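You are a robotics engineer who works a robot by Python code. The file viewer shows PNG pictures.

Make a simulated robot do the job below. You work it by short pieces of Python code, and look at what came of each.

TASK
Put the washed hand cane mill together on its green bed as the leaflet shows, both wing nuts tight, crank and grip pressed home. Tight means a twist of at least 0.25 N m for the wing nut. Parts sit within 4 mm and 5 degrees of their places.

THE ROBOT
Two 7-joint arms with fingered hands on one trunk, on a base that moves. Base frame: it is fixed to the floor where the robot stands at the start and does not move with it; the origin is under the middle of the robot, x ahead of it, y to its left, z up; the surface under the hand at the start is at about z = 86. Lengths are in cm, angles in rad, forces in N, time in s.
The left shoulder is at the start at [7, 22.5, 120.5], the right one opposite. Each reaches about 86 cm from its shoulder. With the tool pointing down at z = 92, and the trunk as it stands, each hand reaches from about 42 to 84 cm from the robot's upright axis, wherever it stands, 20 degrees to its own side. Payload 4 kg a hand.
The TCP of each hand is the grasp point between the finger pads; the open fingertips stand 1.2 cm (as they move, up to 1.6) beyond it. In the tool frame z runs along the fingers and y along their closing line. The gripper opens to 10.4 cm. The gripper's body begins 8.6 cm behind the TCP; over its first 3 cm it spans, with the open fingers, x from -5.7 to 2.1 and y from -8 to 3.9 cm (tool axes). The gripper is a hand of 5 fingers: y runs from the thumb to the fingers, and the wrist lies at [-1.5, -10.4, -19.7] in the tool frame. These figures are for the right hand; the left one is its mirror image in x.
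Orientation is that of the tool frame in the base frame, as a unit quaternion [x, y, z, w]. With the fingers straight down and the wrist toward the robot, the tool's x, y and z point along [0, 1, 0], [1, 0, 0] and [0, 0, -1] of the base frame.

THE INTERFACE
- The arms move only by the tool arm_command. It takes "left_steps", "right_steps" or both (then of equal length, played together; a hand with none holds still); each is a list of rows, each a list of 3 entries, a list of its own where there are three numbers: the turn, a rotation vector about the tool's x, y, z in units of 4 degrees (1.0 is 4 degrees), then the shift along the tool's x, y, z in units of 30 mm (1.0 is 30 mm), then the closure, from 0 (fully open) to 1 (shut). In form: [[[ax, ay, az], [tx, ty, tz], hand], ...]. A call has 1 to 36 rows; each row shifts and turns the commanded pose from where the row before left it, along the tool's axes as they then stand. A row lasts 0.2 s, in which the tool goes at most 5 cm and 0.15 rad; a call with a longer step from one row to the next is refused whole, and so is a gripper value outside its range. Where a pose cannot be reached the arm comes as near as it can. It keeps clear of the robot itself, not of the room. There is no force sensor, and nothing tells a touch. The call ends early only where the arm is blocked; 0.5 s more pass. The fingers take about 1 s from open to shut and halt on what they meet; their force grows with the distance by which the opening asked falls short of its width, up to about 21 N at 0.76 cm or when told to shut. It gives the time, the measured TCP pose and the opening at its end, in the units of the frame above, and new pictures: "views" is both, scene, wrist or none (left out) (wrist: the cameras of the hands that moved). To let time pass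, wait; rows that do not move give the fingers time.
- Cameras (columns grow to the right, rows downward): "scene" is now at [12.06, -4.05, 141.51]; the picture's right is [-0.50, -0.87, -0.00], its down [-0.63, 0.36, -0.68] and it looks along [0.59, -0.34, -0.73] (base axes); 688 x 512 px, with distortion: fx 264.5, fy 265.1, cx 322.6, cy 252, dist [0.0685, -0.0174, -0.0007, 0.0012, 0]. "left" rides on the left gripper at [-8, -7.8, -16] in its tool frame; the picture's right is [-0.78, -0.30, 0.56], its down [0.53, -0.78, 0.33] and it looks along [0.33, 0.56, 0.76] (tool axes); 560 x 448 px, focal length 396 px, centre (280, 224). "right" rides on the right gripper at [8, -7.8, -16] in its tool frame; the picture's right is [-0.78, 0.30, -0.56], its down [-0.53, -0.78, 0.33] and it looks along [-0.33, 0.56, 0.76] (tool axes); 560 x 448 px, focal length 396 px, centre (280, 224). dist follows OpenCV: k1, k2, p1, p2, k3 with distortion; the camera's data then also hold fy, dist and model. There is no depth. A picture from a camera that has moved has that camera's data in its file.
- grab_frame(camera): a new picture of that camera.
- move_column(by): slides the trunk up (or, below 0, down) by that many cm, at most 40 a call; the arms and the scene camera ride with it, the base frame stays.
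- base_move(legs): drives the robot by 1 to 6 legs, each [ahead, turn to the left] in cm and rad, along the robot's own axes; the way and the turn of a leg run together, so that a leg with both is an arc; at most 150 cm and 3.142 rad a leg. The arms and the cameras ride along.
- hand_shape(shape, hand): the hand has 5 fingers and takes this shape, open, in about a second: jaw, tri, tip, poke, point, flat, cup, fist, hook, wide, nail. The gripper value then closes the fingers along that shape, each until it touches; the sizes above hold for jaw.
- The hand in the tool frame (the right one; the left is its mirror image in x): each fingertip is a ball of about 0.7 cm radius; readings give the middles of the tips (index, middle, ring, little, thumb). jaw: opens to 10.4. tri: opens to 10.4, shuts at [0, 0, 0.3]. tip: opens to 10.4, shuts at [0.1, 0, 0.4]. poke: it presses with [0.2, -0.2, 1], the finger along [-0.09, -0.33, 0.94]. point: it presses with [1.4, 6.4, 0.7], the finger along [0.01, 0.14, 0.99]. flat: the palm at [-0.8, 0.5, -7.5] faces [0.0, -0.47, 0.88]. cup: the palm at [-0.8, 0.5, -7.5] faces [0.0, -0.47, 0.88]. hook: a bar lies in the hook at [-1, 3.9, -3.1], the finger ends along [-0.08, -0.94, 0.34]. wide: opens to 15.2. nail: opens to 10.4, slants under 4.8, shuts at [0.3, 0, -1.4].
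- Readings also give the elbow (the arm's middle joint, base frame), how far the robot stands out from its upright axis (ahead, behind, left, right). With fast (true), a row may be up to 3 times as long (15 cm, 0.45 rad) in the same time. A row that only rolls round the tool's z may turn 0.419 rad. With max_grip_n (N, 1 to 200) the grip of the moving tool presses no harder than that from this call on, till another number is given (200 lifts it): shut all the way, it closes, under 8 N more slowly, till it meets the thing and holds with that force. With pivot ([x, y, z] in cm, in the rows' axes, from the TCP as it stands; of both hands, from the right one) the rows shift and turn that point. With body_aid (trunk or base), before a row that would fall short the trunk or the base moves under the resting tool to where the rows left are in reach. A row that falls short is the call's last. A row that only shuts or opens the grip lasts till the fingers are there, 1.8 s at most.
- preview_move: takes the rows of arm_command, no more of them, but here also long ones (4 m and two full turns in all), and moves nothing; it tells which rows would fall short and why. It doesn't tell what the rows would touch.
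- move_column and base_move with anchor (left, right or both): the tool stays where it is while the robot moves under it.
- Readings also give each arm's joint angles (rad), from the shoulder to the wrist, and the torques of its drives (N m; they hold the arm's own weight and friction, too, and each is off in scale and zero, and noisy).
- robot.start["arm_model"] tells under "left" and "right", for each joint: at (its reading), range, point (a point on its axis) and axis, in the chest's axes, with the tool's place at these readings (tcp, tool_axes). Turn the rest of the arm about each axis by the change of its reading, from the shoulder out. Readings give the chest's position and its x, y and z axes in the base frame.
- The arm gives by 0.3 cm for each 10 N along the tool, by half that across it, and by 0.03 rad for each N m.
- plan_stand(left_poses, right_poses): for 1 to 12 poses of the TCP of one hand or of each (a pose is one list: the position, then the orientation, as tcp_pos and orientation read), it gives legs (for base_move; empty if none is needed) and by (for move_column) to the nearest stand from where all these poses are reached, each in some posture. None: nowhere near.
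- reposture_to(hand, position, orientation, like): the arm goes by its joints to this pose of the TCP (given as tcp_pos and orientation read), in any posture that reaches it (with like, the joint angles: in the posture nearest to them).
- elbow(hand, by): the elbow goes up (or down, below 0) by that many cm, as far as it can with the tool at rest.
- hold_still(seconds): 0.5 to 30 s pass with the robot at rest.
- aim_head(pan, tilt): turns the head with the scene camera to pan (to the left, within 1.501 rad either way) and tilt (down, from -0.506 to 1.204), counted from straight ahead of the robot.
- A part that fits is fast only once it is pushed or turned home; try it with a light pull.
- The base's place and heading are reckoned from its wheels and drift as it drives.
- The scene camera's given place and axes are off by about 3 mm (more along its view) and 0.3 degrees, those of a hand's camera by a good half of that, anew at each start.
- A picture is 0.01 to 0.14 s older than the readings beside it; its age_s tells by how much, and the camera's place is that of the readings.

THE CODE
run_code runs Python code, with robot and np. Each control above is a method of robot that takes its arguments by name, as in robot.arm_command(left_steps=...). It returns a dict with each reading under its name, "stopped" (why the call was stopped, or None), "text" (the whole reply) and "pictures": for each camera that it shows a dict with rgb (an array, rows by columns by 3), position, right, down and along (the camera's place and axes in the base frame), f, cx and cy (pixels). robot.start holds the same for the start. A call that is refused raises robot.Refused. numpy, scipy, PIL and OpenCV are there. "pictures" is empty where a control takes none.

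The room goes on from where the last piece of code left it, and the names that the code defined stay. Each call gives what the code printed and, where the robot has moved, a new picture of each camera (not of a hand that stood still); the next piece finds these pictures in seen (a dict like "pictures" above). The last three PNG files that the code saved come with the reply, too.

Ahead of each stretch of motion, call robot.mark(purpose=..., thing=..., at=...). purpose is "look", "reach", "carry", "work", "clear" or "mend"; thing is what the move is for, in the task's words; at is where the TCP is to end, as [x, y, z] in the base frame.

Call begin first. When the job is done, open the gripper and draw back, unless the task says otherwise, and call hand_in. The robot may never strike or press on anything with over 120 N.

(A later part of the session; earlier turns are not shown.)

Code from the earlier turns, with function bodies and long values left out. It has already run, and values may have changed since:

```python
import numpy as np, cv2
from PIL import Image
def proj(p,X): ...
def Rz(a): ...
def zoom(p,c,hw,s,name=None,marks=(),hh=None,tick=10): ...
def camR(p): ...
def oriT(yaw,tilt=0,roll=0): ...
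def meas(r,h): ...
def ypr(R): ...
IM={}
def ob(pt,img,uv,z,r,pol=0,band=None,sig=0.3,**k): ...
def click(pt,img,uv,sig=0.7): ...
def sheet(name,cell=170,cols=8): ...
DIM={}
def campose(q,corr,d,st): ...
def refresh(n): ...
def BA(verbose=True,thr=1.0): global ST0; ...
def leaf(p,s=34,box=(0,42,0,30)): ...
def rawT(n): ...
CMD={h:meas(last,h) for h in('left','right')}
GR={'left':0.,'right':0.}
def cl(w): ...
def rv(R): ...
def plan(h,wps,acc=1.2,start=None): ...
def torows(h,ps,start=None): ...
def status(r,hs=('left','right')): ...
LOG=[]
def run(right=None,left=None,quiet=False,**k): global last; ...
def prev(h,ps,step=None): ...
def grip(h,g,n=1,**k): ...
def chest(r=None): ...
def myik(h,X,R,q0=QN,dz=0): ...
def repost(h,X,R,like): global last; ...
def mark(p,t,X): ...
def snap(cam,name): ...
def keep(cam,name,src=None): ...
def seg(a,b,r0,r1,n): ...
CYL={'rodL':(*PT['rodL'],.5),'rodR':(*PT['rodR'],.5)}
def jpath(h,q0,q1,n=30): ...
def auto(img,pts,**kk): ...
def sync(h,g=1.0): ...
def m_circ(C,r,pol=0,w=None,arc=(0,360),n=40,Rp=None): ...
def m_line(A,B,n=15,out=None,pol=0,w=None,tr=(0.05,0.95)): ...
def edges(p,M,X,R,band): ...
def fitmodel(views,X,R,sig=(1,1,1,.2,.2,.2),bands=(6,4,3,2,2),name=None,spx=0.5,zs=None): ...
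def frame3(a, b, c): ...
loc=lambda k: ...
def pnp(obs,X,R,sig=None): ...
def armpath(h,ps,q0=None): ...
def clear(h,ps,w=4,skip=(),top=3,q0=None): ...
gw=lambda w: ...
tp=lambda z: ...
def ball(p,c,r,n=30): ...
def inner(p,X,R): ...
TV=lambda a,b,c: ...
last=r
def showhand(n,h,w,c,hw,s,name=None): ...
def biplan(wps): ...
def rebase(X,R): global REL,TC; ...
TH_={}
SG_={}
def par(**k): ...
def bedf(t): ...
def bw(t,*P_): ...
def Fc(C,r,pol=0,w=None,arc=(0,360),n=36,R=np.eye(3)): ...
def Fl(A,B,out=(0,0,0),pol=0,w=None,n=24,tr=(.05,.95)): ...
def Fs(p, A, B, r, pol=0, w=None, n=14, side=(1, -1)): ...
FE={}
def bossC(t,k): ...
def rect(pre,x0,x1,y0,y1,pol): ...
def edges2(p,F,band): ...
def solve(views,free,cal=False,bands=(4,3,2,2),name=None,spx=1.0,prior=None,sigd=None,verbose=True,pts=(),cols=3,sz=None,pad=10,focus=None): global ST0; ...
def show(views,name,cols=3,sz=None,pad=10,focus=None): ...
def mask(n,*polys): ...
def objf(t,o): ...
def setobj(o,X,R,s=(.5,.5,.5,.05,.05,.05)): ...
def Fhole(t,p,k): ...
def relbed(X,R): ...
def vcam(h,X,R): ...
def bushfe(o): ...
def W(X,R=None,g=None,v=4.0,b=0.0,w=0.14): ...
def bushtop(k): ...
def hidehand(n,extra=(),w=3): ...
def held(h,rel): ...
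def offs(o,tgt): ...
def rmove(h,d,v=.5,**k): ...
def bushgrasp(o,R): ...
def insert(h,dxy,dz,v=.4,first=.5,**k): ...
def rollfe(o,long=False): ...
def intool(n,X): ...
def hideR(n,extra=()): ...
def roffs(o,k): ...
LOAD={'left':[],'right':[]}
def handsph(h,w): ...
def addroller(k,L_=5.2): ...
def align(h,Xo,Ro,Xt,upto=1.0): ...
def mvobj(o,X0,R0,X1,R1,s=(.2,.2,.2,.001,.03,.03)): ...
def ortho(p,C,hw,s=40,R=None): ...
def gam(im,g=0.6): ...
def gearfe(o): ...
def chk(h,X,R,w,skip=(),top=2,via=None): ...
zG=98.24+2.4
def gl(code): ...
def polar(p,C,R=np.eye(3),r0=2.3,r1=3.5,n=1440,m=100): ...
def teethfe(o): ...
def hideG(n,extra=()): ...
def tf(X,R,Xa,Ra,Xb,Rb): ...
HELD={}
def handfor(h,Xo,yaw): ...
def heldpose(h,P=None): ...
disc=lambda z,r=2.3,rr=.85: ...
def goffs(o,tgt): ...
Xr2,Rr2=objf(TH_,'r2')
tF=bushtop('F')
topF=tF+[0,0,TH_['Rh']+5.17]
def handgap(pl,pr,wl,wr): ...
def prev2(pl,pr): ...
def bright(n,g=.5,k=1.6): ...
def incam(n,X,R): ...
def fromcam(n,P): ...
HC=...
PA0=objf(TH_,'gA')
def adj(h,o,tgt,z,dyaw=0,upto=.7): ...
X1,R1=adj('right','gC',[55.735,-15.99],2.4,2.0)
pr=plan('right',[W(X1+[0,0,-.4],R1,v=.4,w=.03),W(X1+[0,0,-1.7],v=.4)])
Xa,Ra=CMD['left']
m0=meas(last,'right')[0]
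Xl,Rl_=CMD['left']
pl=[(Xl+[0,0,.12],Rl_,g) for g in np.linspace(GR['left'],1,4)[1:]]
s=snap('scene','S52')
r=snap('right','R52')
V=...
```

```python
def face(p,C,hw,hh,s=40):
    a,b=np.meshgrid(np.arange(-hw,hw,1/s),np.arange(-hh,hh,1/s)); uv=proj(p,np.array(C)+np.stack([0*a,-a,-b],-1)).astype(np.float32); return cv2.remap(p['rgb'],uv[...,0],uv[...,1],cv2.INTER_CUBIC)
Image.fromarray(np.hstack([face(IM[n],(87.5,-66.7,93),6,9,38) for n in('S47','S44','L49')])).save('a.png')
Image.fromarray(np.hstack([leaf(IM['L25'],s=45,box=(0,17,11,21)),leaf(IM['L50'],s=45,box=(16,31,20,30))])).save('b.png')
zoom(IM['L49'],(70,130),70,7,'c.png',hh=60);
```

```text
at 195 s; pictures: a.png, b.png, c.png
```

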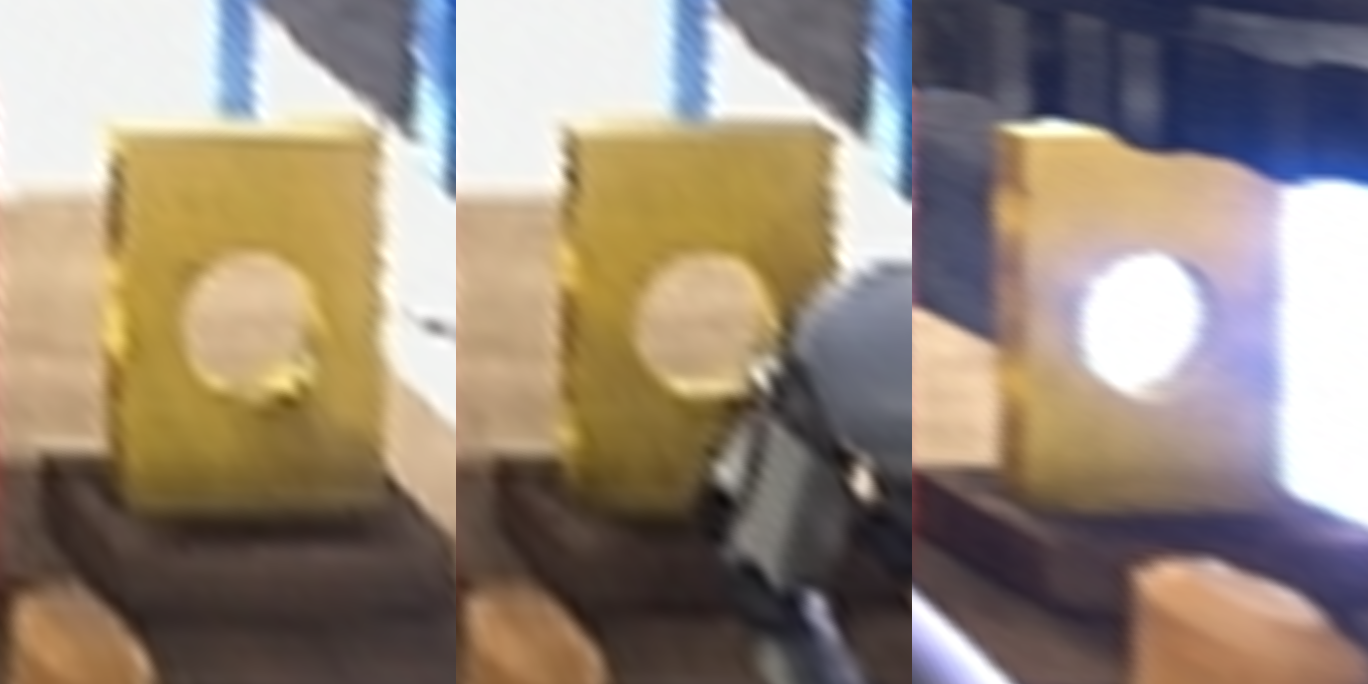

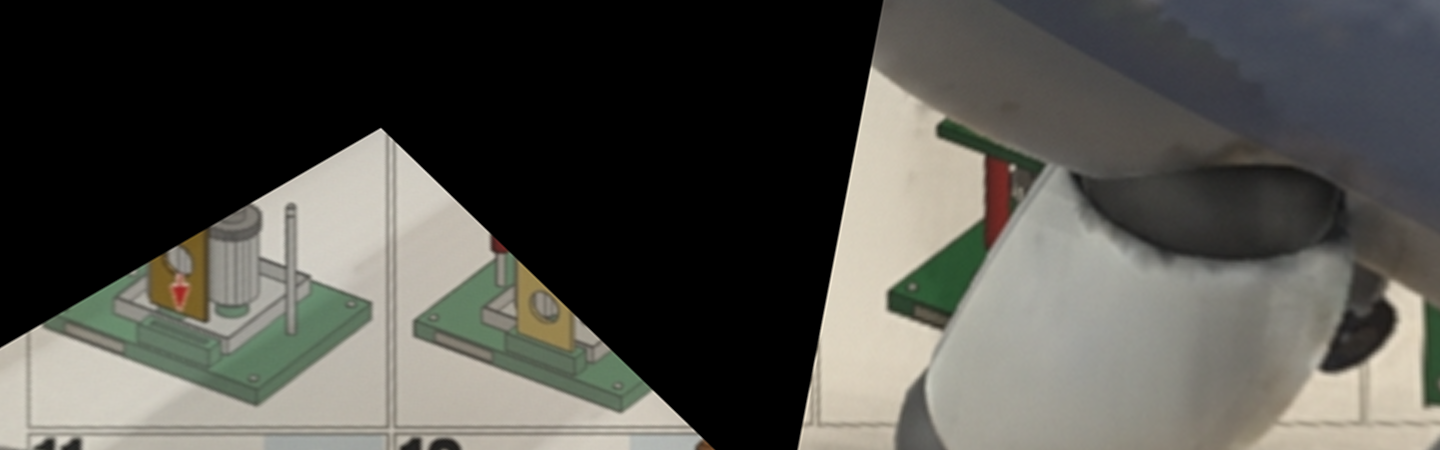

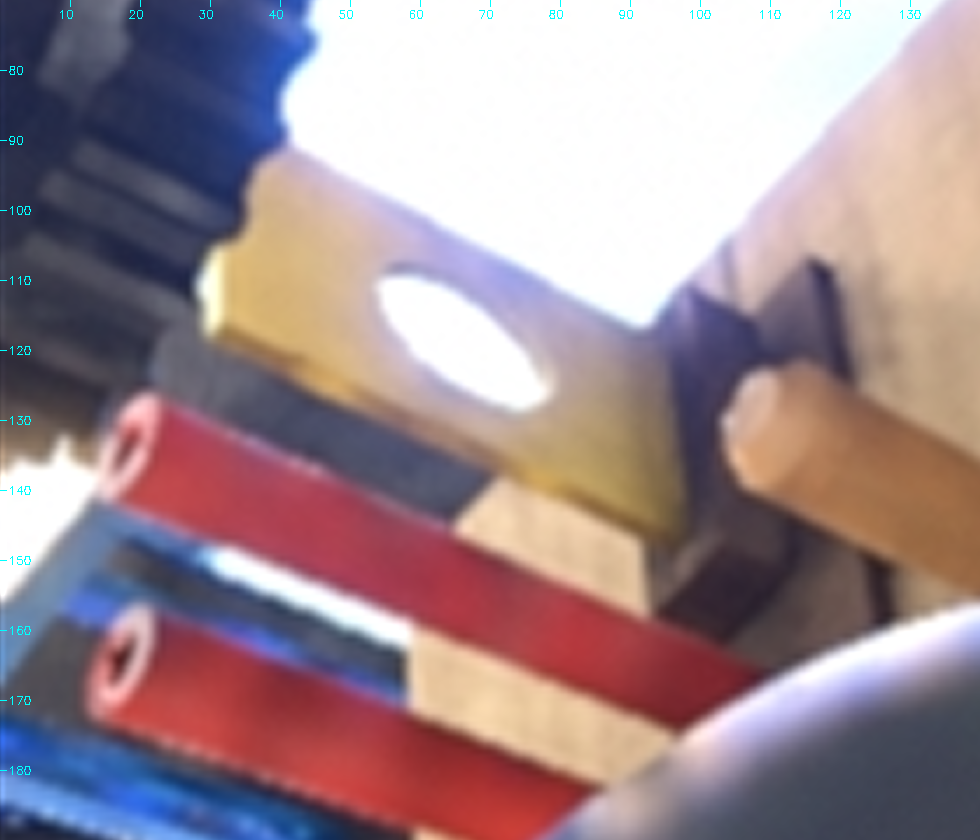

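```python
Xa,Ra=CMD['right']; LOAD['right']=[]; LOAD['left']=disc(2.0)
CYL['gearF']=(tF[0],tF[1],99.45,3.12); CYL['hubF']=(tF[0],tF[1],100.65,1.4)
hideG('L52'); bright('L52'); setobj('gA',*PA0,s=(.2,.2,.05,.05,.005,.005))
DIM['L52']=DIM['L50'].copy()
solve({'L52':['gAo','gAt','gAl','sBL']},['gA'+k for k in 'xyza'],bands=(4,3,2,1.5)); HC['left']=incam('L52',*objf(TH_,'gA'))
Xt,Rt=IM['L52']['tool']; Xo,Ro=objf(TH_,'gA'); HELD['left']=(intool('L52',Xo),Rt.T@Ro); print(HELD['left'][0],np.degrees(TH_['gAa']))
tB=bushtop('B'); topB=tB+[0,0,TH_['Rh']+5.17]
yawB=-80.1+(11.5-np.degrees(TH_['gAa']))+30
XL,RL_=handfor('left',topB+[0,0,3.1],yawB); print(XL,ypr(RL_))
Xl=CMD['left'][0]
pl=plan('left',[W(Xl+[0,0,3],v=1.2,b=1.5),W([59,4,108],v=4,b=6),W([63.1,-14.8,109.5],RL_,v=3.5,b=2.5),W(XL,v=1.2)],acc=.9)
GRs=GR['right']; GR['right']=cl(3.8)
Rf=oriT(0,0)
pr=plan('right',[W(Xa+[0,0,9],v=3,b=3),W([74,-45,110],oriT(40,0),cl(3),v=4.5,b=8),W([87.75,-66.7,103],Rf,v=3.5)])
print(len(pl),clear('left',pl,2.2,top=4)); print(len(pr),clear('right',pr,3.8,skip=('hubF','gearF'),top=4)); print(handgap(pl,pr,2.2,3.8))
GR['right']=GRs
prev2(pl,pr)
```

```text
gAx=59.182(0.050) gAy=17.511(0.052) gAz=88.328(0.042) gAa=0.231(0.005)
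   L52 d [-0.06 -0.06 -0.06] [-0.07  0.08 -0.  ] mad 0.20 gAo:21/36 gAt:43/96 gAl:6/20 sBL:19/20
[ 0.12 -0.1   0.19] 13.227180069758134
[ 63.08 -16.09 106.7 ] [-51.83  -3.    -0.03]
18 ([('shaftB', (0.7, 17, [0, 0, 2])), ('shaftR', (2.1, 17, [-2, 0, 2])), ('rodL', (2.6, 11, [-2, 1, 2])), ('shaftF', (3.7, 17, [-2, -1, 2]))], 'IK ok', [1.57, 0.47, -1.37, 1.82, 1.45, -1.19, 0.3], 'elbow', [45.0, 20.0, 121.0])
21 ([('shaftF', (1.2, 0, [0, -3, 0])), ('shaftR', (1.7, 5, [1, 3, 0])), ('gearR', (1.7, 0, [0, -3, 0])), ('hubR', (2.2, 0, [0, -3, 0]))], 'IK ok', [1.38, 1.09, -1.14, 1.01, 1.32, -1.09, 0.06], 'elbow', [47.0, -68.0, 118.0])
[24.9, 25.2, 25.4, 25.5, 25.9, 26.4, 27.4, 28.8, 29.8, 31.0, 32.2, 32.0, 30.4, 29.4, 29.3, 30.3, 32.0, 33.9, 36.1, 37.7, 38.5]
every row is in reach
left fingertips at the last pose, as now bent (base frame): [[50.3, -42.0, 106.4], [52.1, -41.8, 106.4], [53.2, -39.6, 113.3], [54.3, -39.3, 113.8], [50.4, -38.5, 106.7]]
right fingertips at the last pose, as now bent (base frame): [[54.7, -96.7, 102.6], [53.9, -98.2, 102.6], [51.5, -98.9, 109.5], [50.9, -100.0, 110.1], [51.1, -96.0, 102.8]]
at 195 s; pictures: scene
```

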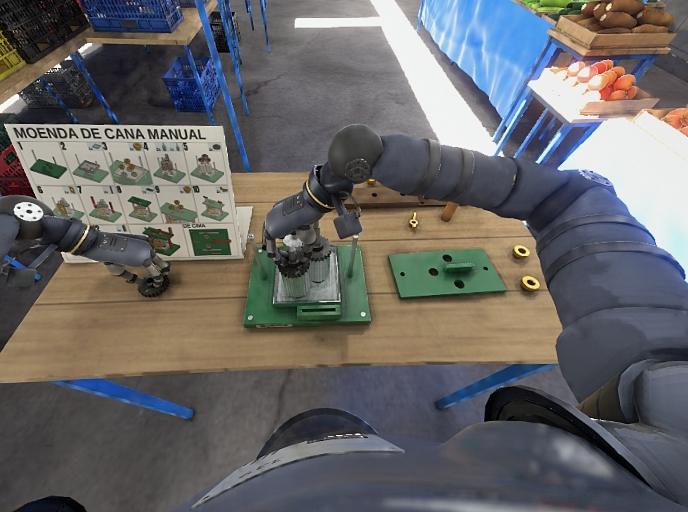

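```python
mark('clear','gear',Xa+[0,0,9])
grip('right',cl(3.8),quiet=True)
mark('carry','gear',[tB[0],tB[1],zG+.2])
run(right=pr,left=pl)
s=snap('scene','S53'); r=snap('right','R53'); l=snap('left','L53')
Image.fromarray(gam(zoom(s,proj(s,topB),50,8))).save('a.png')
```

```text
right X [ 87.73 -66.79 102.88] ypr [ 0.28 -0.26  0.44] err [-0.02 -0.09 -0.12] [0.44 0.26 0.28] w 2.93 q [ 1.35  1.08 -1.12  0.99  1.32 -1.09  0.04]
left X [ 63.   -15.94 106.73] ypr [-52.    -2.87   0.12] err [-0.08  0.15  0.03] [-0.01 -0.19 -0.18] w 1.77 q [ 1.57  0.47 -1.38  1.83  1.44 -1.18  0.3 ]
t 201.3 chest [ 14.61 -21.83 121.22] stopped None
at 201 s; pictures: scene, right, left, a.png
```

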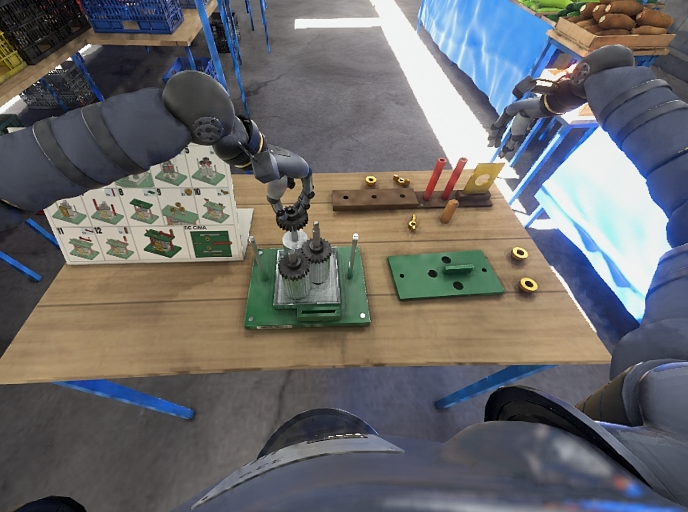

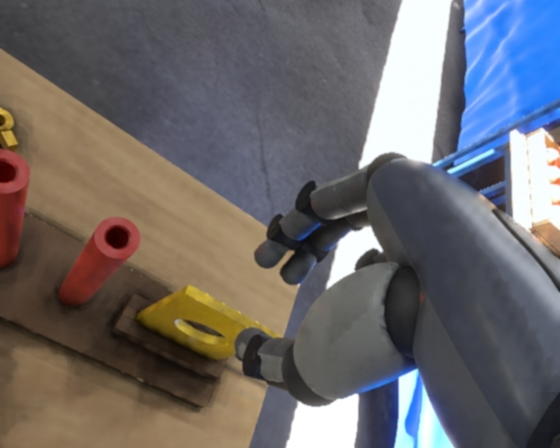

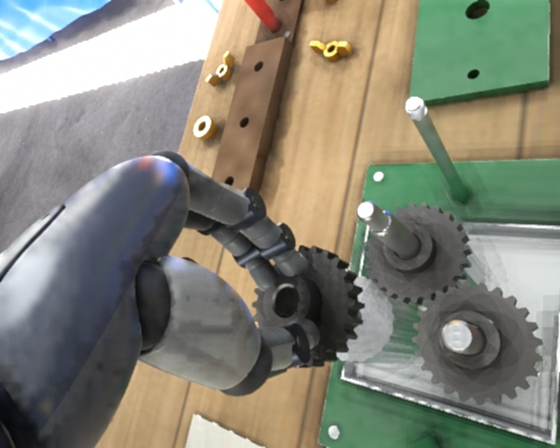

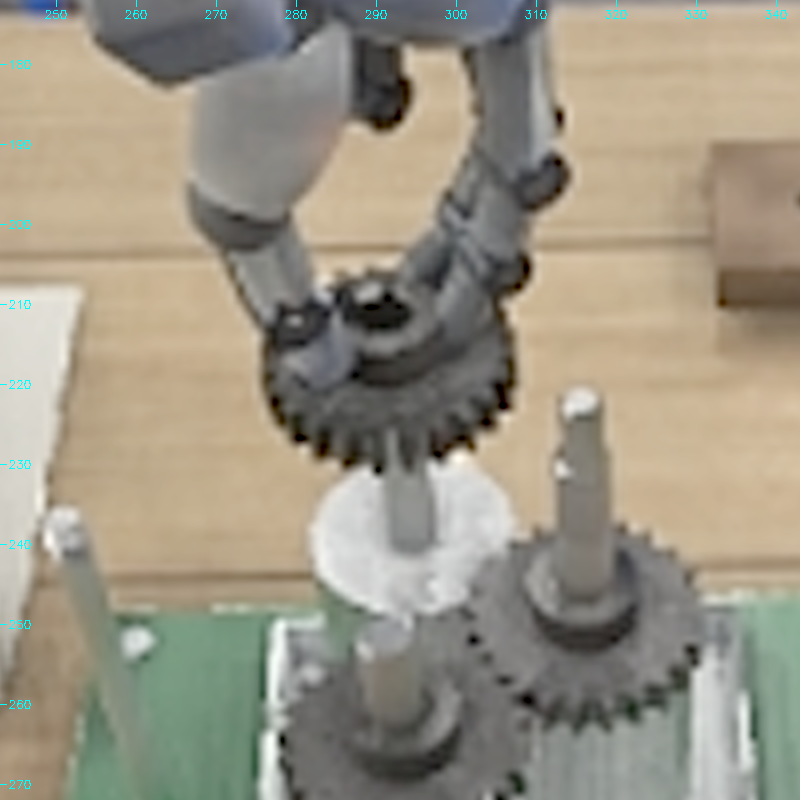

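```python
hideG('L53'); bright('L53'); bright('S53')
setobj('gA',*fromcam('L53',HC['left']),s=(.15,.15,.15,.03,.03,.03)); print(objf(TH_,'gA')[0])
a_=TH_['gCa']; setobj('gC',tF+[0,0,TH_['Rh']+2.42],Rz(a_),s=(.05,.05,.1,.03,.005,.005))
setobj('r1',tB+[0,0,TH_['Rh']],np.eye(3),s=(.05,.05,.05,.001,.008,.008))
mask('S53',[(265,180),(284,180),(288,214),(286,221),(277,219)],[(300,180),(315,180),(308,210),(298,215),(294,205)])
V={'L53':['gAo','gAi','gAt','gAl','gBo','gBt','gCo','gCt','r1t','r3e','r2h','sBL','sBR','eB','rodR'],'S53':['gAi','gAt','gBo','gBt','gCo','gCt','r1t','r1h','r2h','sFL','sFR','sBL','eL','eR']}
solve(V,['gA'+k for k in 'xyzabc']+[o+k for o in('gB','gC') for k in 'xyza']+['r1x','r1y'],bands=(4,3,2,2,1.5),name='a.png',pad=15,focus=['gAt','gBt','gCt'])
goffs('gA',objf(TH_,'r1')[0]+[0,0,5.17]); goffs('gB',Xr2); goffs('gC',objf(TH_,'r3')[0]); print(last['left_fingertips'])
```

```text
[ 62.99 -15.82 106.62]
gAx=62.997(0.036) gAy=-15.847(0.018) gAz=106.519(0.060) gAa=0.719(0.008) gAb=0.037(0.011) gAc=0.010(0.013) gBx=59.479(0.018) gBy=-20.491(0.016) gBz=100.665(0.050) gBa=0.180(0.004) gCx=55.719(0.014) gCy=-16.051(0.014) gCz=100.605(0.048) gCa=1.001(0.004) r1x=63.119(0.019) r1y=-15.915(0.018)
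   L53 d [-0.01 -0.08  0.05] [-0.02  0.09  0.08] mad 0.26 gAo:18/36 gAi:15/24 gAt:37/96 gAl:12/20 gBo:30/36 gBt:70/96 gCo:32/36 gCt:74/96 r1t:30/48 r3e:11/16 r2h:7/24 sBL:20/20 sBR:20/20 eB:23/40 rodR:28/28
   S53 d [ 0.   -0.02 -0.03] [-0.02 -0.01  0.  ] mad 0.21 gAi:17/24 gAt:42/96 gBo:28/36 gBt:69/96 gCo:22/36 gCt:66/96 r1t:35/48 r1h:18/24 r2h:14/24 sFL:20/20 sFR:20/20 sBL:20/20 eL:29/30 eR:27/30
gA top [-0.12  0.07  3.11] bottom [-0.2   0.03  0.71] yaw,tilt [41.21  2.13  0.55]
gB top [0.02 0.12 2.42] bottom [0.02 0.12 0.02] yaw,tilt [10.31  0.    0.  ]
gC top [-0.04 -0.02  2.36] bottom [-0.04 -0.02 -0.04] yaw,tilt [57.35  0.    0.  ]
[[-0.91, 1.42, 0.33], [0.84, 1.56, 0.41], [2.44, -0.4, -6.6], [3.66, -0.57, -7.07], [0.01, -1.98, 0.25]]
at 201 s; pictures: a.png
```

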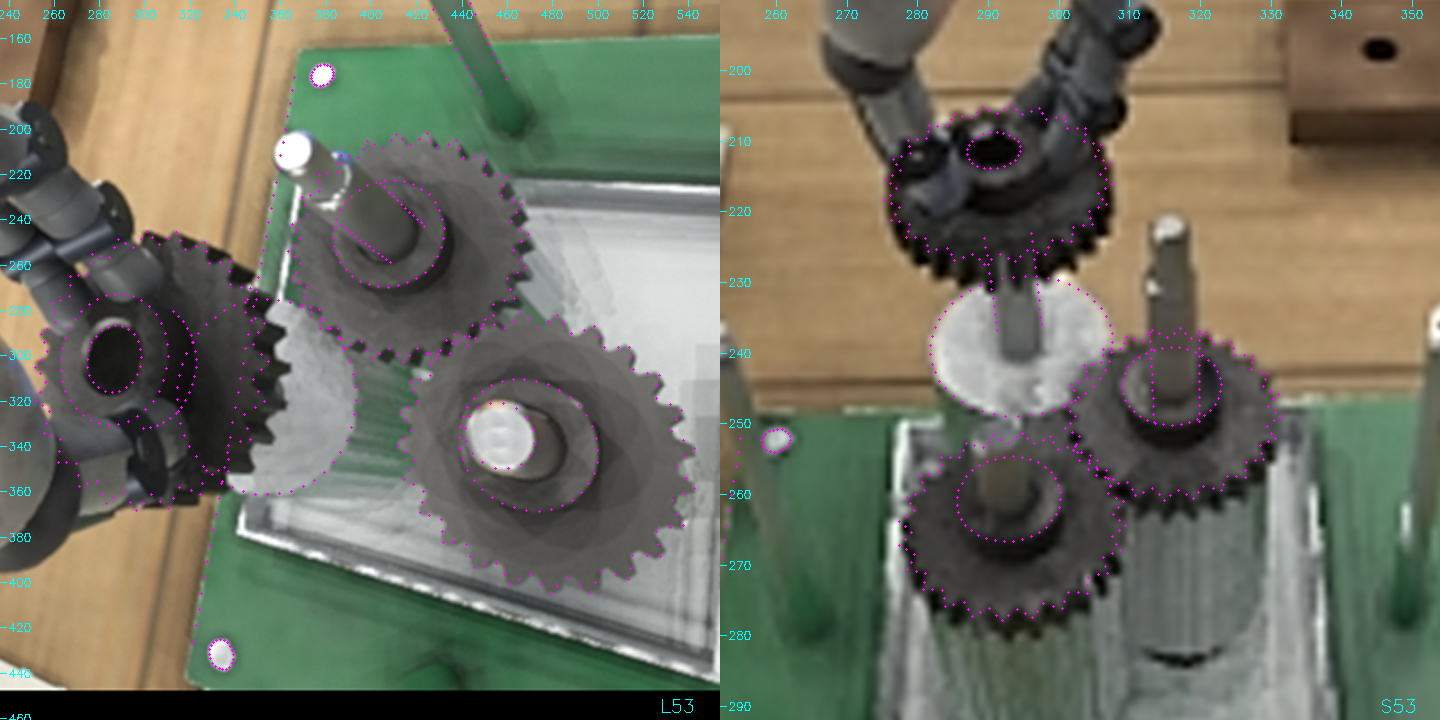

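```python
par(Pw=(3.42,.2),Pt=(.3,.06),PH=(12.0,.5),Pr=(2.0,.3),Pc=(5.0,.5))
def platefe(o):
    def P(t,x,y,z): X,R=objf(t,o); return X+R@np.array([x,y,z])
    def sd(t,p): X,R=objf(t,o); d=R.T@(p['position']-X); return np.sign(d[0]),np.sign(d[1])*(abs(d[1])>t['Pw']),np.sign(d[1])
    def side(t,p,sy,lo=9.5):
        sx,syc,_=sd(t,p); x=(-sx if syc==sy else sx)*t['Pt']; return Fl(P(t,x,sy*t['Pw'],0),P(t,x,sy*t['Pw'],-lo),n=24)
    FE[o+'L']=lambda t,p:side(t,p,1); FE[o+'R']=lambda t,p:side(t,p,-1)
    FE[o+'T']=lambda t,p:Fl(P(t,-sd(t,p)[0]*t['Pt'],-t['Pw'],0),P(t,-sd(t,p)[0]*t['Pt'],t['Pw'],0),n=20)
    FE[o+'F']=lambda t,p:Fl(P(t,sd(t,p)[0]*t['Pt'],-t['Pw'],0),P(t,sd(t,p)[0]*t['Pt'],t['Pw'],0),n=20)
    FE[o+'B']=lambda t,p:Fl(P(t,sd(t,p)[0]*t['Pt'],-t['Pw'],-t['PH']),P(t,sd(t,p)[0]*t['Pt'],t['Pw'],-t['PH']),n=20)
    def hole(t,p):
        X,R=objf(t,o); sx=sd(t,p)[0]; d=R.T@(p['position']-P(t,0,0,-t['Pc'])); a=np.degrees(np.arctan2(d[2],d[1])); Rh=R@np.array([[0,0,1.],[1,0,0],[0,1,0]])
        A=Fc(P(t,sx*t['Pt'],0,-t['Pc']),t['Pr'],arc=(a-70,a+70),R=Rh,n=14); B=Fc(P(t,-sx*t['Pt'],0,-t['Pc']),t['Pr'],arc=(a+110,a+250),R=Rh,n=14)
        return np.vstack([A[0],B[0]]),np.vstack([A[1],B[1]]),np.vstack([A[2],B[2]]),0,None
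    FE[o+'H']=hole
platefe('fp'); setobj('fp',(87.8,-66.6,98.5),np.eye(3),s=(.5,.5,.5,.03,.02,.02))
par(Sr=(.95,.05),Si=(.52,.05),SH=(13.2,.3))
def sleevefe(o):
    def C(t,z): X,R=objf(t,o); return X+R[:,2]*z,R
    def near(t,p,z,r,half=75,n=12):
        c,R=C(t,z); d=R.T@(p['position']-c); a=np.degrees(np.arctan2(d[1],d[0])); return Fc(c,r,0,arc=(a-half,a+half),R=R,n=n)
    FE[o+'o']=lambda t,p:Fc(C(t,0)[0],t['Sr'],0,R=C(t,0)[1],n=24)
    FE[o+'i']=lambda t,p:Fc(C(t,0)[0],t['Si'],0,R=C(t,0)[1],n=20)
    FE[o+'s']=lambda t,p:Fs(p,C(t,-.6)[0],C(t,-t['SH']+.6)[0],t['Sr'],n=20)
    FE[o+'l']=lambda t,p:near(t,p,-t['SH'],t['Sr'])
for o,X in(('s1',(87.75,-53.8,99.88)),('s2',(87.8,-59.28,99.88))): sleevefe(o); setobj(o,X,np.eye(3),s=(.3,.3,.3,.001,.02,.02))
hideR('R53',[[(230,335),(245,322),(300,330),(300,400),(240,385)]]); hideG('L49')
V={'R53':['fpL','fpT','fpF','fpH','s2o','s2i','s2s','s2l','s1o','s1i','s1s'],'S47':['fpL','fpR','fpT','fpH','s1s','s2s','s1o','s2o','sFL','sFR','sBL','eL','eR'],'L49':['fpL','fpR','fpH','s1o','s2o','s1s','s2s','sFR','eR','rodR'],'R44':['fpL','fpT','s2o','s2i','s2s','s2l','s1s','s1l']}
fr=['fp'+k for k in 'xyzabc']+['Pw','Pt','Pr','Pc','Sr','Si','SH']+[o+k for o in('s1','s2') for k in 'xyzbc']
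solve(V,fr,bands=(6,4,3,2,2),name='a.png',pad=15,cols=2,focus=['fpL','fpT','s1s','s2s'])
```

```text
fpx=87.849(0.066) fpy=-67.240(0.078) fpz=98.280(0.061) fpa=0.012(0.008) fpb=0.006(0.006) fpc=0.005(0.007) Pw=3.479(0.044) Pt=0.275(0.012) Pr=1.958(0.039) Pc=5.061(0.072) Sr=1.036(0.006) Si=0.572(0.011) SH=13.284(0.075) s1x=87.799(0.059) s1y=-53.905(0.045) s1z=99.722(0.054) s1b=-0.001(0.005) s1c=0.000(0.003) s2x=87.792(0.061) s2y=-59.443(0.047) s2z=99.775(0.054) s2b=-0.005(0.003) s2c=0.001(0.002)
   R53 d [ 0.04  0.01 -0.02] [ 0.04 -0.02 -0.  ] mad 0.41 fpL:2/24 fpT:11/20 fpF:11/20 fpH:10/28 s2o:23/24 s2i:12/20 s2s:30/40 s2l:6/12 s1o:8/24 s1i:4/20 s1s:19/40
   S47 d [-0.   -0.01 -0.04] [-0.05 -0.02  0.04] mad 0.21 fpL:16/24 fpR:23/24 fpT:20/20 fpH:18/28 s1s:40/40 s2s:39/40 s1o:16/24 s2o:18/24 sFL:20/20 sFR:20/20 sBL:20/20 eL:29/30 eR:25/30
   L49 d [-0.13 -0.01  0.07] [0.03 0.09 0.04] mad 0.28 fpL:23/24 fpR:21/24 fpH:27/28 s1o:23/24 s2o:22/24 s1s:23/40 s2s:37/40 sFR:20/20 eR:20/30 rodR:19/28
   R44 d [-0.02 -0.07 -0.01] [-0.05  0.02  0.01] mad 0.35 fpL:0/24 fpT:16/20 s2o:23/24 s2i:16/20 s2s:28/40 s2l:9/12 s1s:27/40 s1l:10/12
at 201 s; pictures: a.png
```

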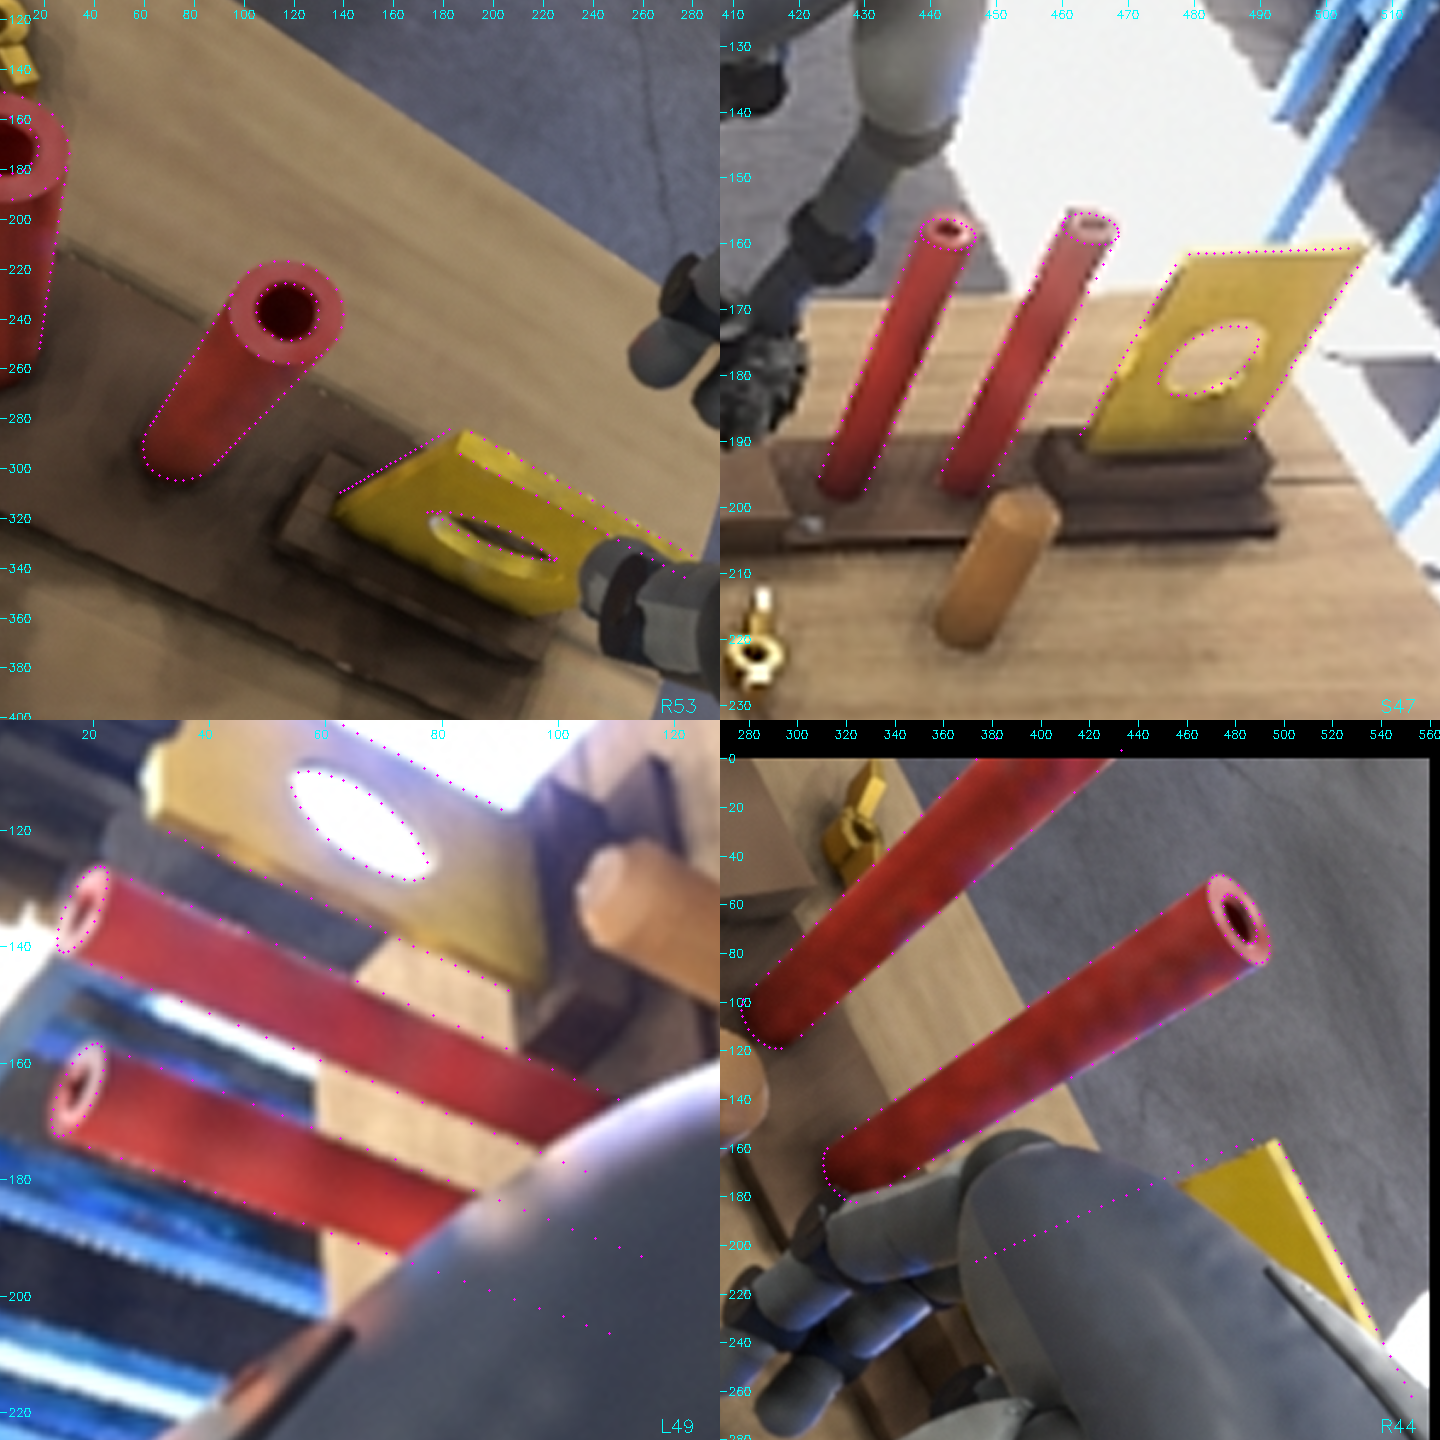

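```python
X1,R1=adj('left','gA',[63.10,-15.92],2.4,-.7)
print(X1-CMD['left'][0])
pl=plan('left',[W(X1+[0,0,-.4],R1,v=.4,w=.03),W(X1+[0,0,-1.7],v=.4)])
Xa,Ra=CMD['right']; pr=plan('right',[W(Xa+[.08,-.5,-2.8],v=2,b=1),W(Xa+[.08,-.5,-5.95],v=1.5)])
m0=meas(last,'left')[0]
run(right=pr,left=pl); print(meas(last,'left')[0]-m0,last['left_joint torques'],LOG[-2]['left_joint torques'])
s=snap('scene','S54'); r=snap('right','R54'); l=snap('left','L54')
Image.fromarray(np.hstack([gam(zoom(s,proj(s,topB),40,8)),gam(zoom(l,(292,300),80,4))])).save('a.png')
```

```text
[ 0.12 -0.06  0.  ]
right X [ 87.8  -67.28  97.03] ypr [ 0.37 -0.23  0.28] err [-0.03 -0.08 -0.02] [0.28 0.23 0.37] w 2.93 q [ 1.26  1.07 -1.14  0.96  1.35 -0.98  0.02]
left X [ 63.   -16.16 105.29] ypr [-52.56  -2.75   1.13] err [-0.21  0.    0.29] [-0.16  0.32 -0.09] w 1.72 q [ 1.56  0.47 -1.39  1.84  1.42 -1.17  0.3 ]
t 202.8 chest [ 14.52 -21.66 120.24] stopped None
[-0.   -0.21 -1.44] [11.9, -0.55, 11.39, 0.59, -0.07, 1.33, 0.07] [11.61, 0.46, 11.8, 0.81, -0.17, 1.42, 0.07]
at 203 s; pictures: scene, right, left, a.png
```

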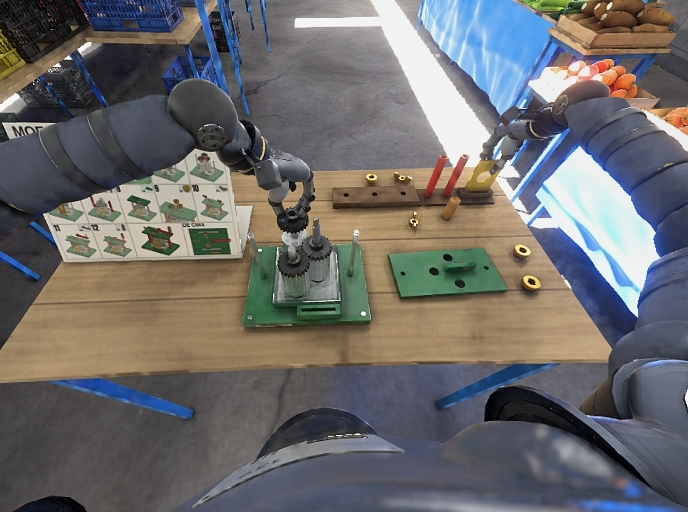

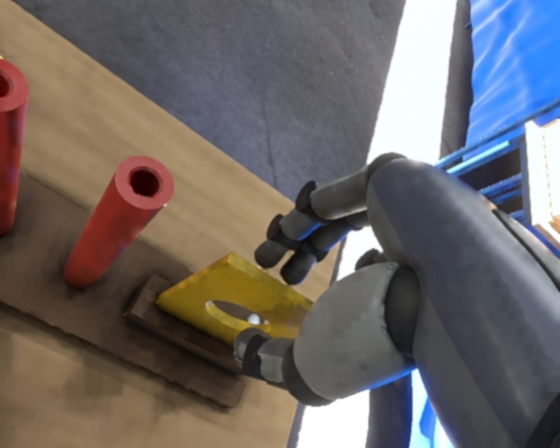

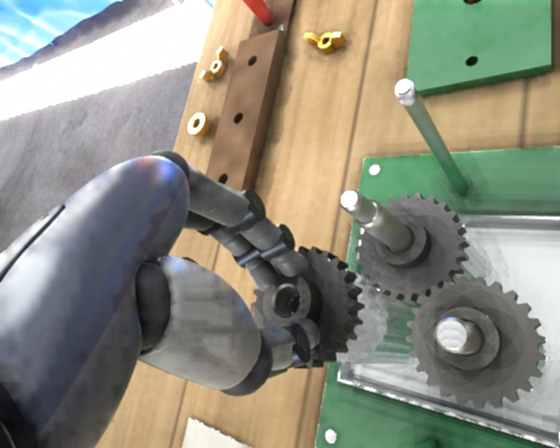

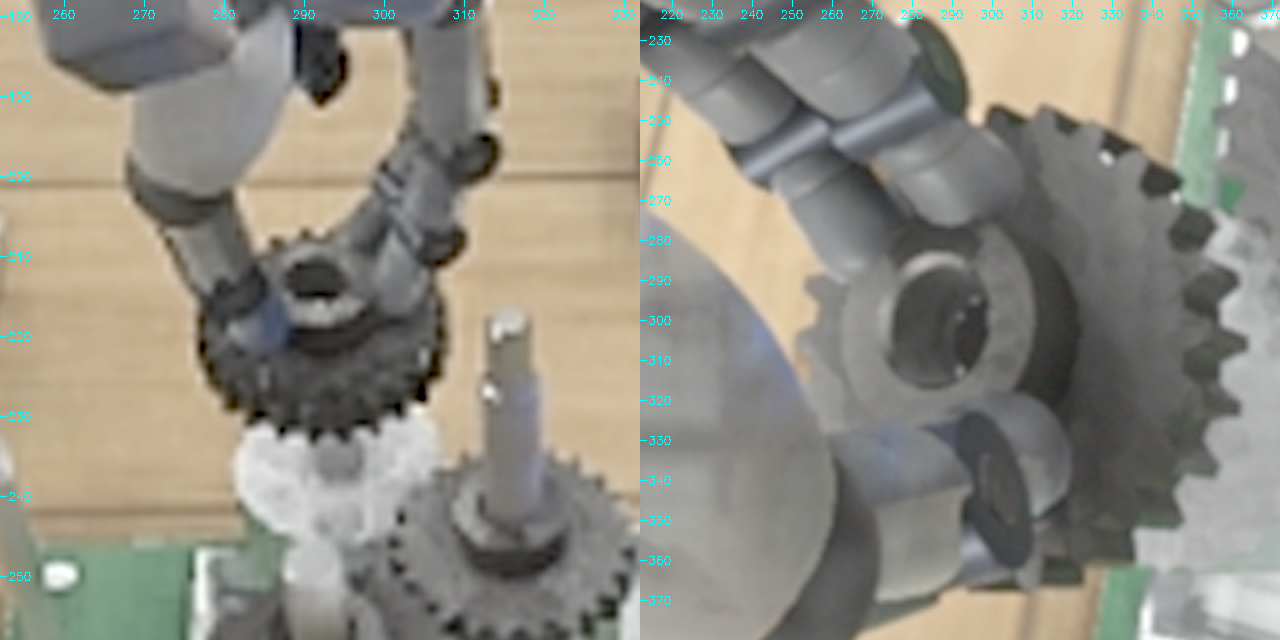

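```python
Xr,Rr_=CMD['right']
pr=[(Xr,Rr_,g) for g in np.linspace(GR['right'],1,5)[1:]]
run(left=plan('left',[W(CMD['left'][0]+[0,0,-2.9],v=.9),W(CMD['left'][0]+[0,0,-4.2],v=.45)],acc=.5),right=pr)
print(meas(last,'left')[0]-m0,last['left_joint torques'],last['right_fingertips'])
s=snap('scene','S55'); r=snap('right','R55'); l=snap('left','L55'); hideG('L55'); bright('L55'); bright('S55')
setobj('gA',*fromcam('L55',incam('L53',*objf(TH_,'gA'))),s=(.15,.15,.15,.02,.02,.02))
V={'L55':['gAo','gAt','gAl','gBo','gBt','gCo','gCt','r3e','r2h','sBR','eB','rodR'],'S55':['gAt','gBo','gBt','gCo','gCt','r2h','sFL','sFR','sBL','eL','eR']}
solve(V,['gA'+k for k in 'xyzabc']+[o+k for o in('gB','gC') for k in 'xyza'],bands=(3,2,2,1.5),name='a.png',pad=15,focus=['gAt','gBt','gCt'])
goffs('gA',objf(TH_,'r1')[0])
```

```text
right X [ 87.81 -67.29  97.01] ypr [ 0.37 -0.23  0.28] err [-0.02 -0.09 -0.04] [0.28 0.23 0.37] w 0.13 q [ 1.26  1.07 -1.14  0.97  1.35 -0.98  0.02]
left X [ 63.11 -16.13 100.97] ypr [-52.56  -2.65   1.  ] err [-0.1   0.03  0.17] [-0.32  0.36 -0.09] w 1.71 q [ 1.48  0.48 -1.44  1.85  1.33 -1.11  0.3 ]
t 204.6 chest [ 14.53 -21.67 120.24] stopped None
[ 0.1  -0.18 -5.76] [11.61, -0.01, 11.61, 2.15, -0.18, 1.25, 0.15] [[0.84, 0.64, 0.47], [-0.89, 0.68, 0.38], [-2.43, -0.68, -5.91], [-3.55, -0.82, -6.47], [0.0, -0.89, 0.3]]
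gAx=63.079(0.039) gAy=-15.989(0.019) gAz=100.725(0.070) gAa=0.718(0.007) gAb=0.010(0.012) gAc=0.012(0.012) gBx=59.459(0.018) gBy=-20.500(0.015) gBz=100.697(0.044) gBa=0.184(0.003) gCx=55.684(0.016) gCy=-16.079(0.013) gCz=100.660(0.044) gCa=1.004(0.003)
   L55 d [-0.05  0.01  0.1 ] [ 0.03  0.07 -0.04] mad 0.30 gAo:15/36 gAt:39/96 gAl:13/20 gBo:27/36 gBt:74/96 gCo:31/36 gCt:72/96 r3e:8/16 r2h:9/24 sBR:20/20 eB:12/40 rodR:28/28
   S55 d [ 0.01 -0.01 -0.02] [-0.03 -0.   -0.01] mad 0.23 gAt:44/96 gBo:24/36 gBt:74/96 gCo:28/36 gCt:64/96 r2h:13/24 sFL:20/20 sFR:20/20 sBL:20/20 eL:30/30 eR:29/30
gA top [-0.04 -0.07  2.48] bottom [-0.08 -0.07  0.08] yaw,tilt [41.14  0.57  0.66]
at 205 s; pictures: scene, right, left, a.png
```

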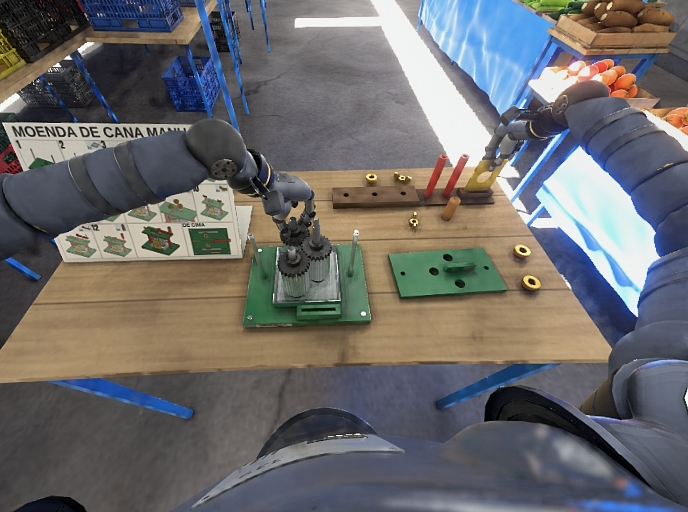

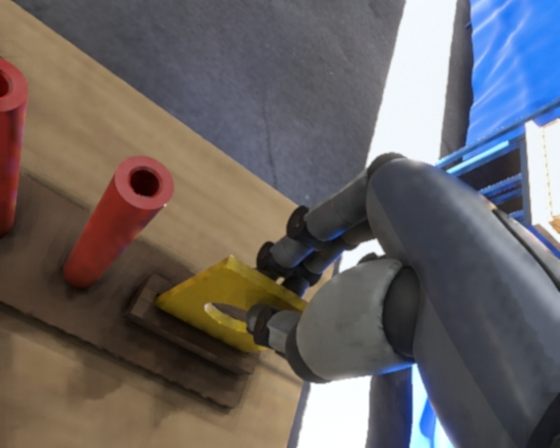

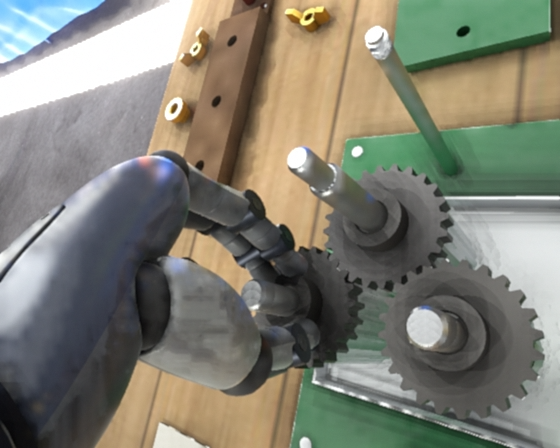

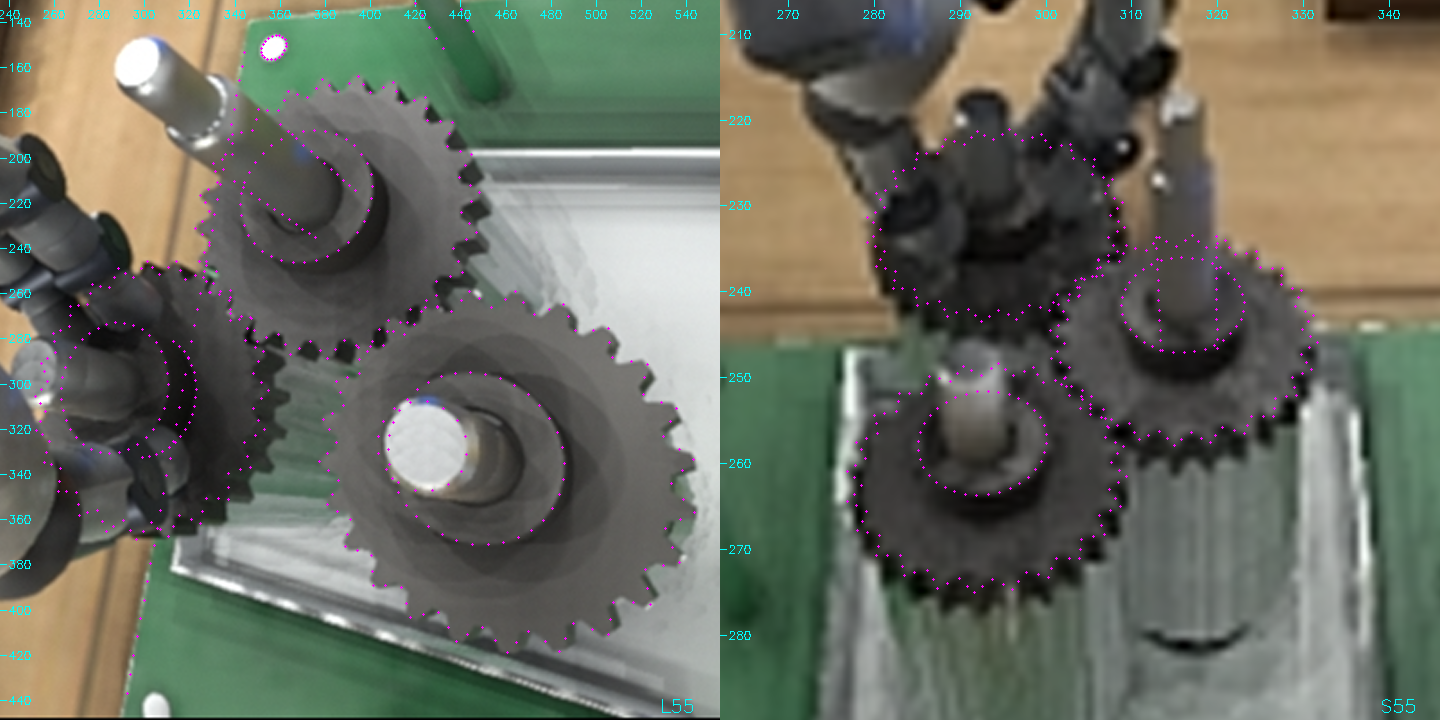

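```python
CYL['gearB']=(tB[0],tB[1],99.45,3.12); CYL['hubB']=(tB[0],tB[1],100.65,1.4); LOAD['left']=[]
for k in list(CYL):
    if k.startswith('feed'): CYL.pop(k)
slot=bw(TH_,(TH_['ix0']+TH_['ix1'])/2,(TH_['iy0']+TH_['iy1'])/2,TH_['kz']); print(slot)
rodL=bw(TH_,0,TH_['ry'],103.35-TH_['bz']); rodR=bw(TH_,0,-TH_['ry'],103.35-TH_['bz']); print(rodL,rodR)
hidehand('L9'); HM={'left':IM['L9']['mask'].copy()}; IM['L9'].pop('mask'); hideR('R9'); HM['right']=IM['R9']['mask'].copy(); IM['R9'].pop('mask')
from scipy.ndimage import distance_transform_edt as edt
HD={h:edt(np.pad(~m,1))[1:-1,1:-1] for h,m in HM.items()}
def seesc(h,X,R,P):
    p=vcam(h,X,R); uv=proj(p,np.array(P)); 
    return min((HD[h][int(y),int(x)] if 0<=x<560 and 0<=y<448 else -1) for x,y in uv),uv,p['position']
P_=[slot+[0,3.5,0],slot-[0,3.5,0],slot+[0,3.5,9],slot+[0,-3.5,9],rodL,rodL+[0,0,4],rodL-[0,0,8]]
res_=[]
for u in(52,55,58):
  for v in(2,6,10):
    for z in(98,102,106):
      for y in(-70,-55,-40):
        for t in(10,20,30):
          R=oriT(y,t); X=np.array([u,v,z]); m,uv,c=seesc('left',X,R,P_)
          wr=X+R@[1.5,-10.4,-19.7]; d=np.linalg.norm(wr-[17.6,1.5,120.5])
          if m>5 and d>31: res_.append((round(m),u,v,z,y,t,c.round().tolist(),round(d)))
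for a in sorted(res_,reverse=True)[:14]: print(a)
```

```text
[ 50.   -20.73  90.17]
[ 59.36  -8.21 103.35] [ 59.53 -28.09 103.35]
(65, 55, 10, 106, -70, 30, [42.0, 21.0, 116.0], 42)
(42, 58, 2, 102, -70, 30, [45.0, 13.0, 112.0], 41)
(42, 55, 10, 102, -70, 30, [42.0, 21.0, 112.0], 42)
(40, 58, 10, 106, -70, 30, [45.0, 21.0, 116.0], 44)
(40, 58, 2, 106, -70, 20, [46.0, 11.0, 118.0], 40)
(38, 55, 6, 106, -70, 20, [43.0, 15.0, 118.0], 39)
(37, 58, 6, 102, -70, 30, [45.0, 17.0, 112.0], 43)
(36, 55, 6, 106, -70, 30, [42.0, 17.0, 116.0], 40)
(36, 55, 6, 102, -70, 30, [42.0, 17.0, 112.0], 40)
(36, 52, 10, 106, -70, 30, [39.0, 21.0, 116.0], 40)
(36, 52, 10, 106, -70, 20, [40.0, 19.0, 118.0], 39)
(34, 58, 6, 106, -70, 30, [45.0, 17.0, 116.0], 42)
(33, 52, 10, 102, -70, 30, [39.0, 21.0, 112.0], 40)
(31, 58, 6, 106, -70, 20, [46.0, 15.0, 118.0], 42)
at 205 s; pictures: none, as the robot has not moved
```

```python
Xa,Ra=CMD['left']; Xr=CMD['right'][0]
GRs=GR['left']; GR['left']=cl(3.8)
pl=plan('left',[W(Xa+[0,0,7],v=3,b=2.5),W([59,-3,107.5],oriT(-65,18),v=4,b=4),W([57,4,104],oriT(-70,28),v=3)])
pr=plan('right',[W(Xr+[0,0,2.5],v=.7),W(Xr+[0,0,5.5],v=1.2)])
print(clear('left',pl,3.8,skip=('hubB','gearB'),top=4)); GR['left']=GRs
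if prev2(pl,pr):
    mark('clear','gear',[57,4,104])
    run(left=[(Xa,Ra,cl(3.8))],right=[(*CMD['right'],1.0)],max_grip_n=16,quiet=True)
    mark('carry','feed plate',slot+[0,0,8.3])
    run(left=pl,right=pr)
    s=snap('scene','S56'); r=snap('right','R56'); l=snap('left','L56')
    zoom(s,(485,160),60,7,'a.png')
```

```text
([('shaftB', (1.0, 1, [0, -3, 0])), ('gearR', (1.9, 0, [-1, 3, 0])), ('rollB', (2.3, 0, [-1, 3, 0])), ('rodL', (3.0, 4, [0, -3, 0]))], 'IK ok', [0.99, 1.23, -0.99, 1.92, 2.33, -0.91, -1.07], 'elbow', [23.0, 34.0, 114.0])
every row is in reach
left fingertips at the last pose, as now bent (base frame): [[52.7, -21.0, 104.5], [54.3, -21.3, 104.6], [56.3, -16.4, 109.8], [57.6, -16.2, 110.2], [53.7, -18.0, 103.0]]
right fingertips at the last pose, as now bent (base frame): [[53.6, -96.8, 102.1], [53.0, -98.4, 102.1], [51.0, -99.3, 108.4], [50.5, -100.2, 109.0], [51.9, -96.9, 102.2]]
right X [ 87.89 -67.2  102.42] ypr [ 0.37 -0.26  0.44] err [ 0.06  0.   -0.13] [0.44 0.26 0.37] w 0.11 q [ 1.38  1.08 -1.14  0.98  1.34 -1.09  0.02]
left X [ 56.98   4.   104.27] ypr [-69.84  28.15   0.07] err [-0.02 -0.    0.27] [-0.12 -0.11  0.2 ] w 3.55 q [ 0.99  1.23 -0.98  1.92  2.33 -0.91 -1.06]
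t 208.8 chest [ 14.49 -21.68 120.28] stopped None
at 209 s; pictures: scene, right, left, a.png
```

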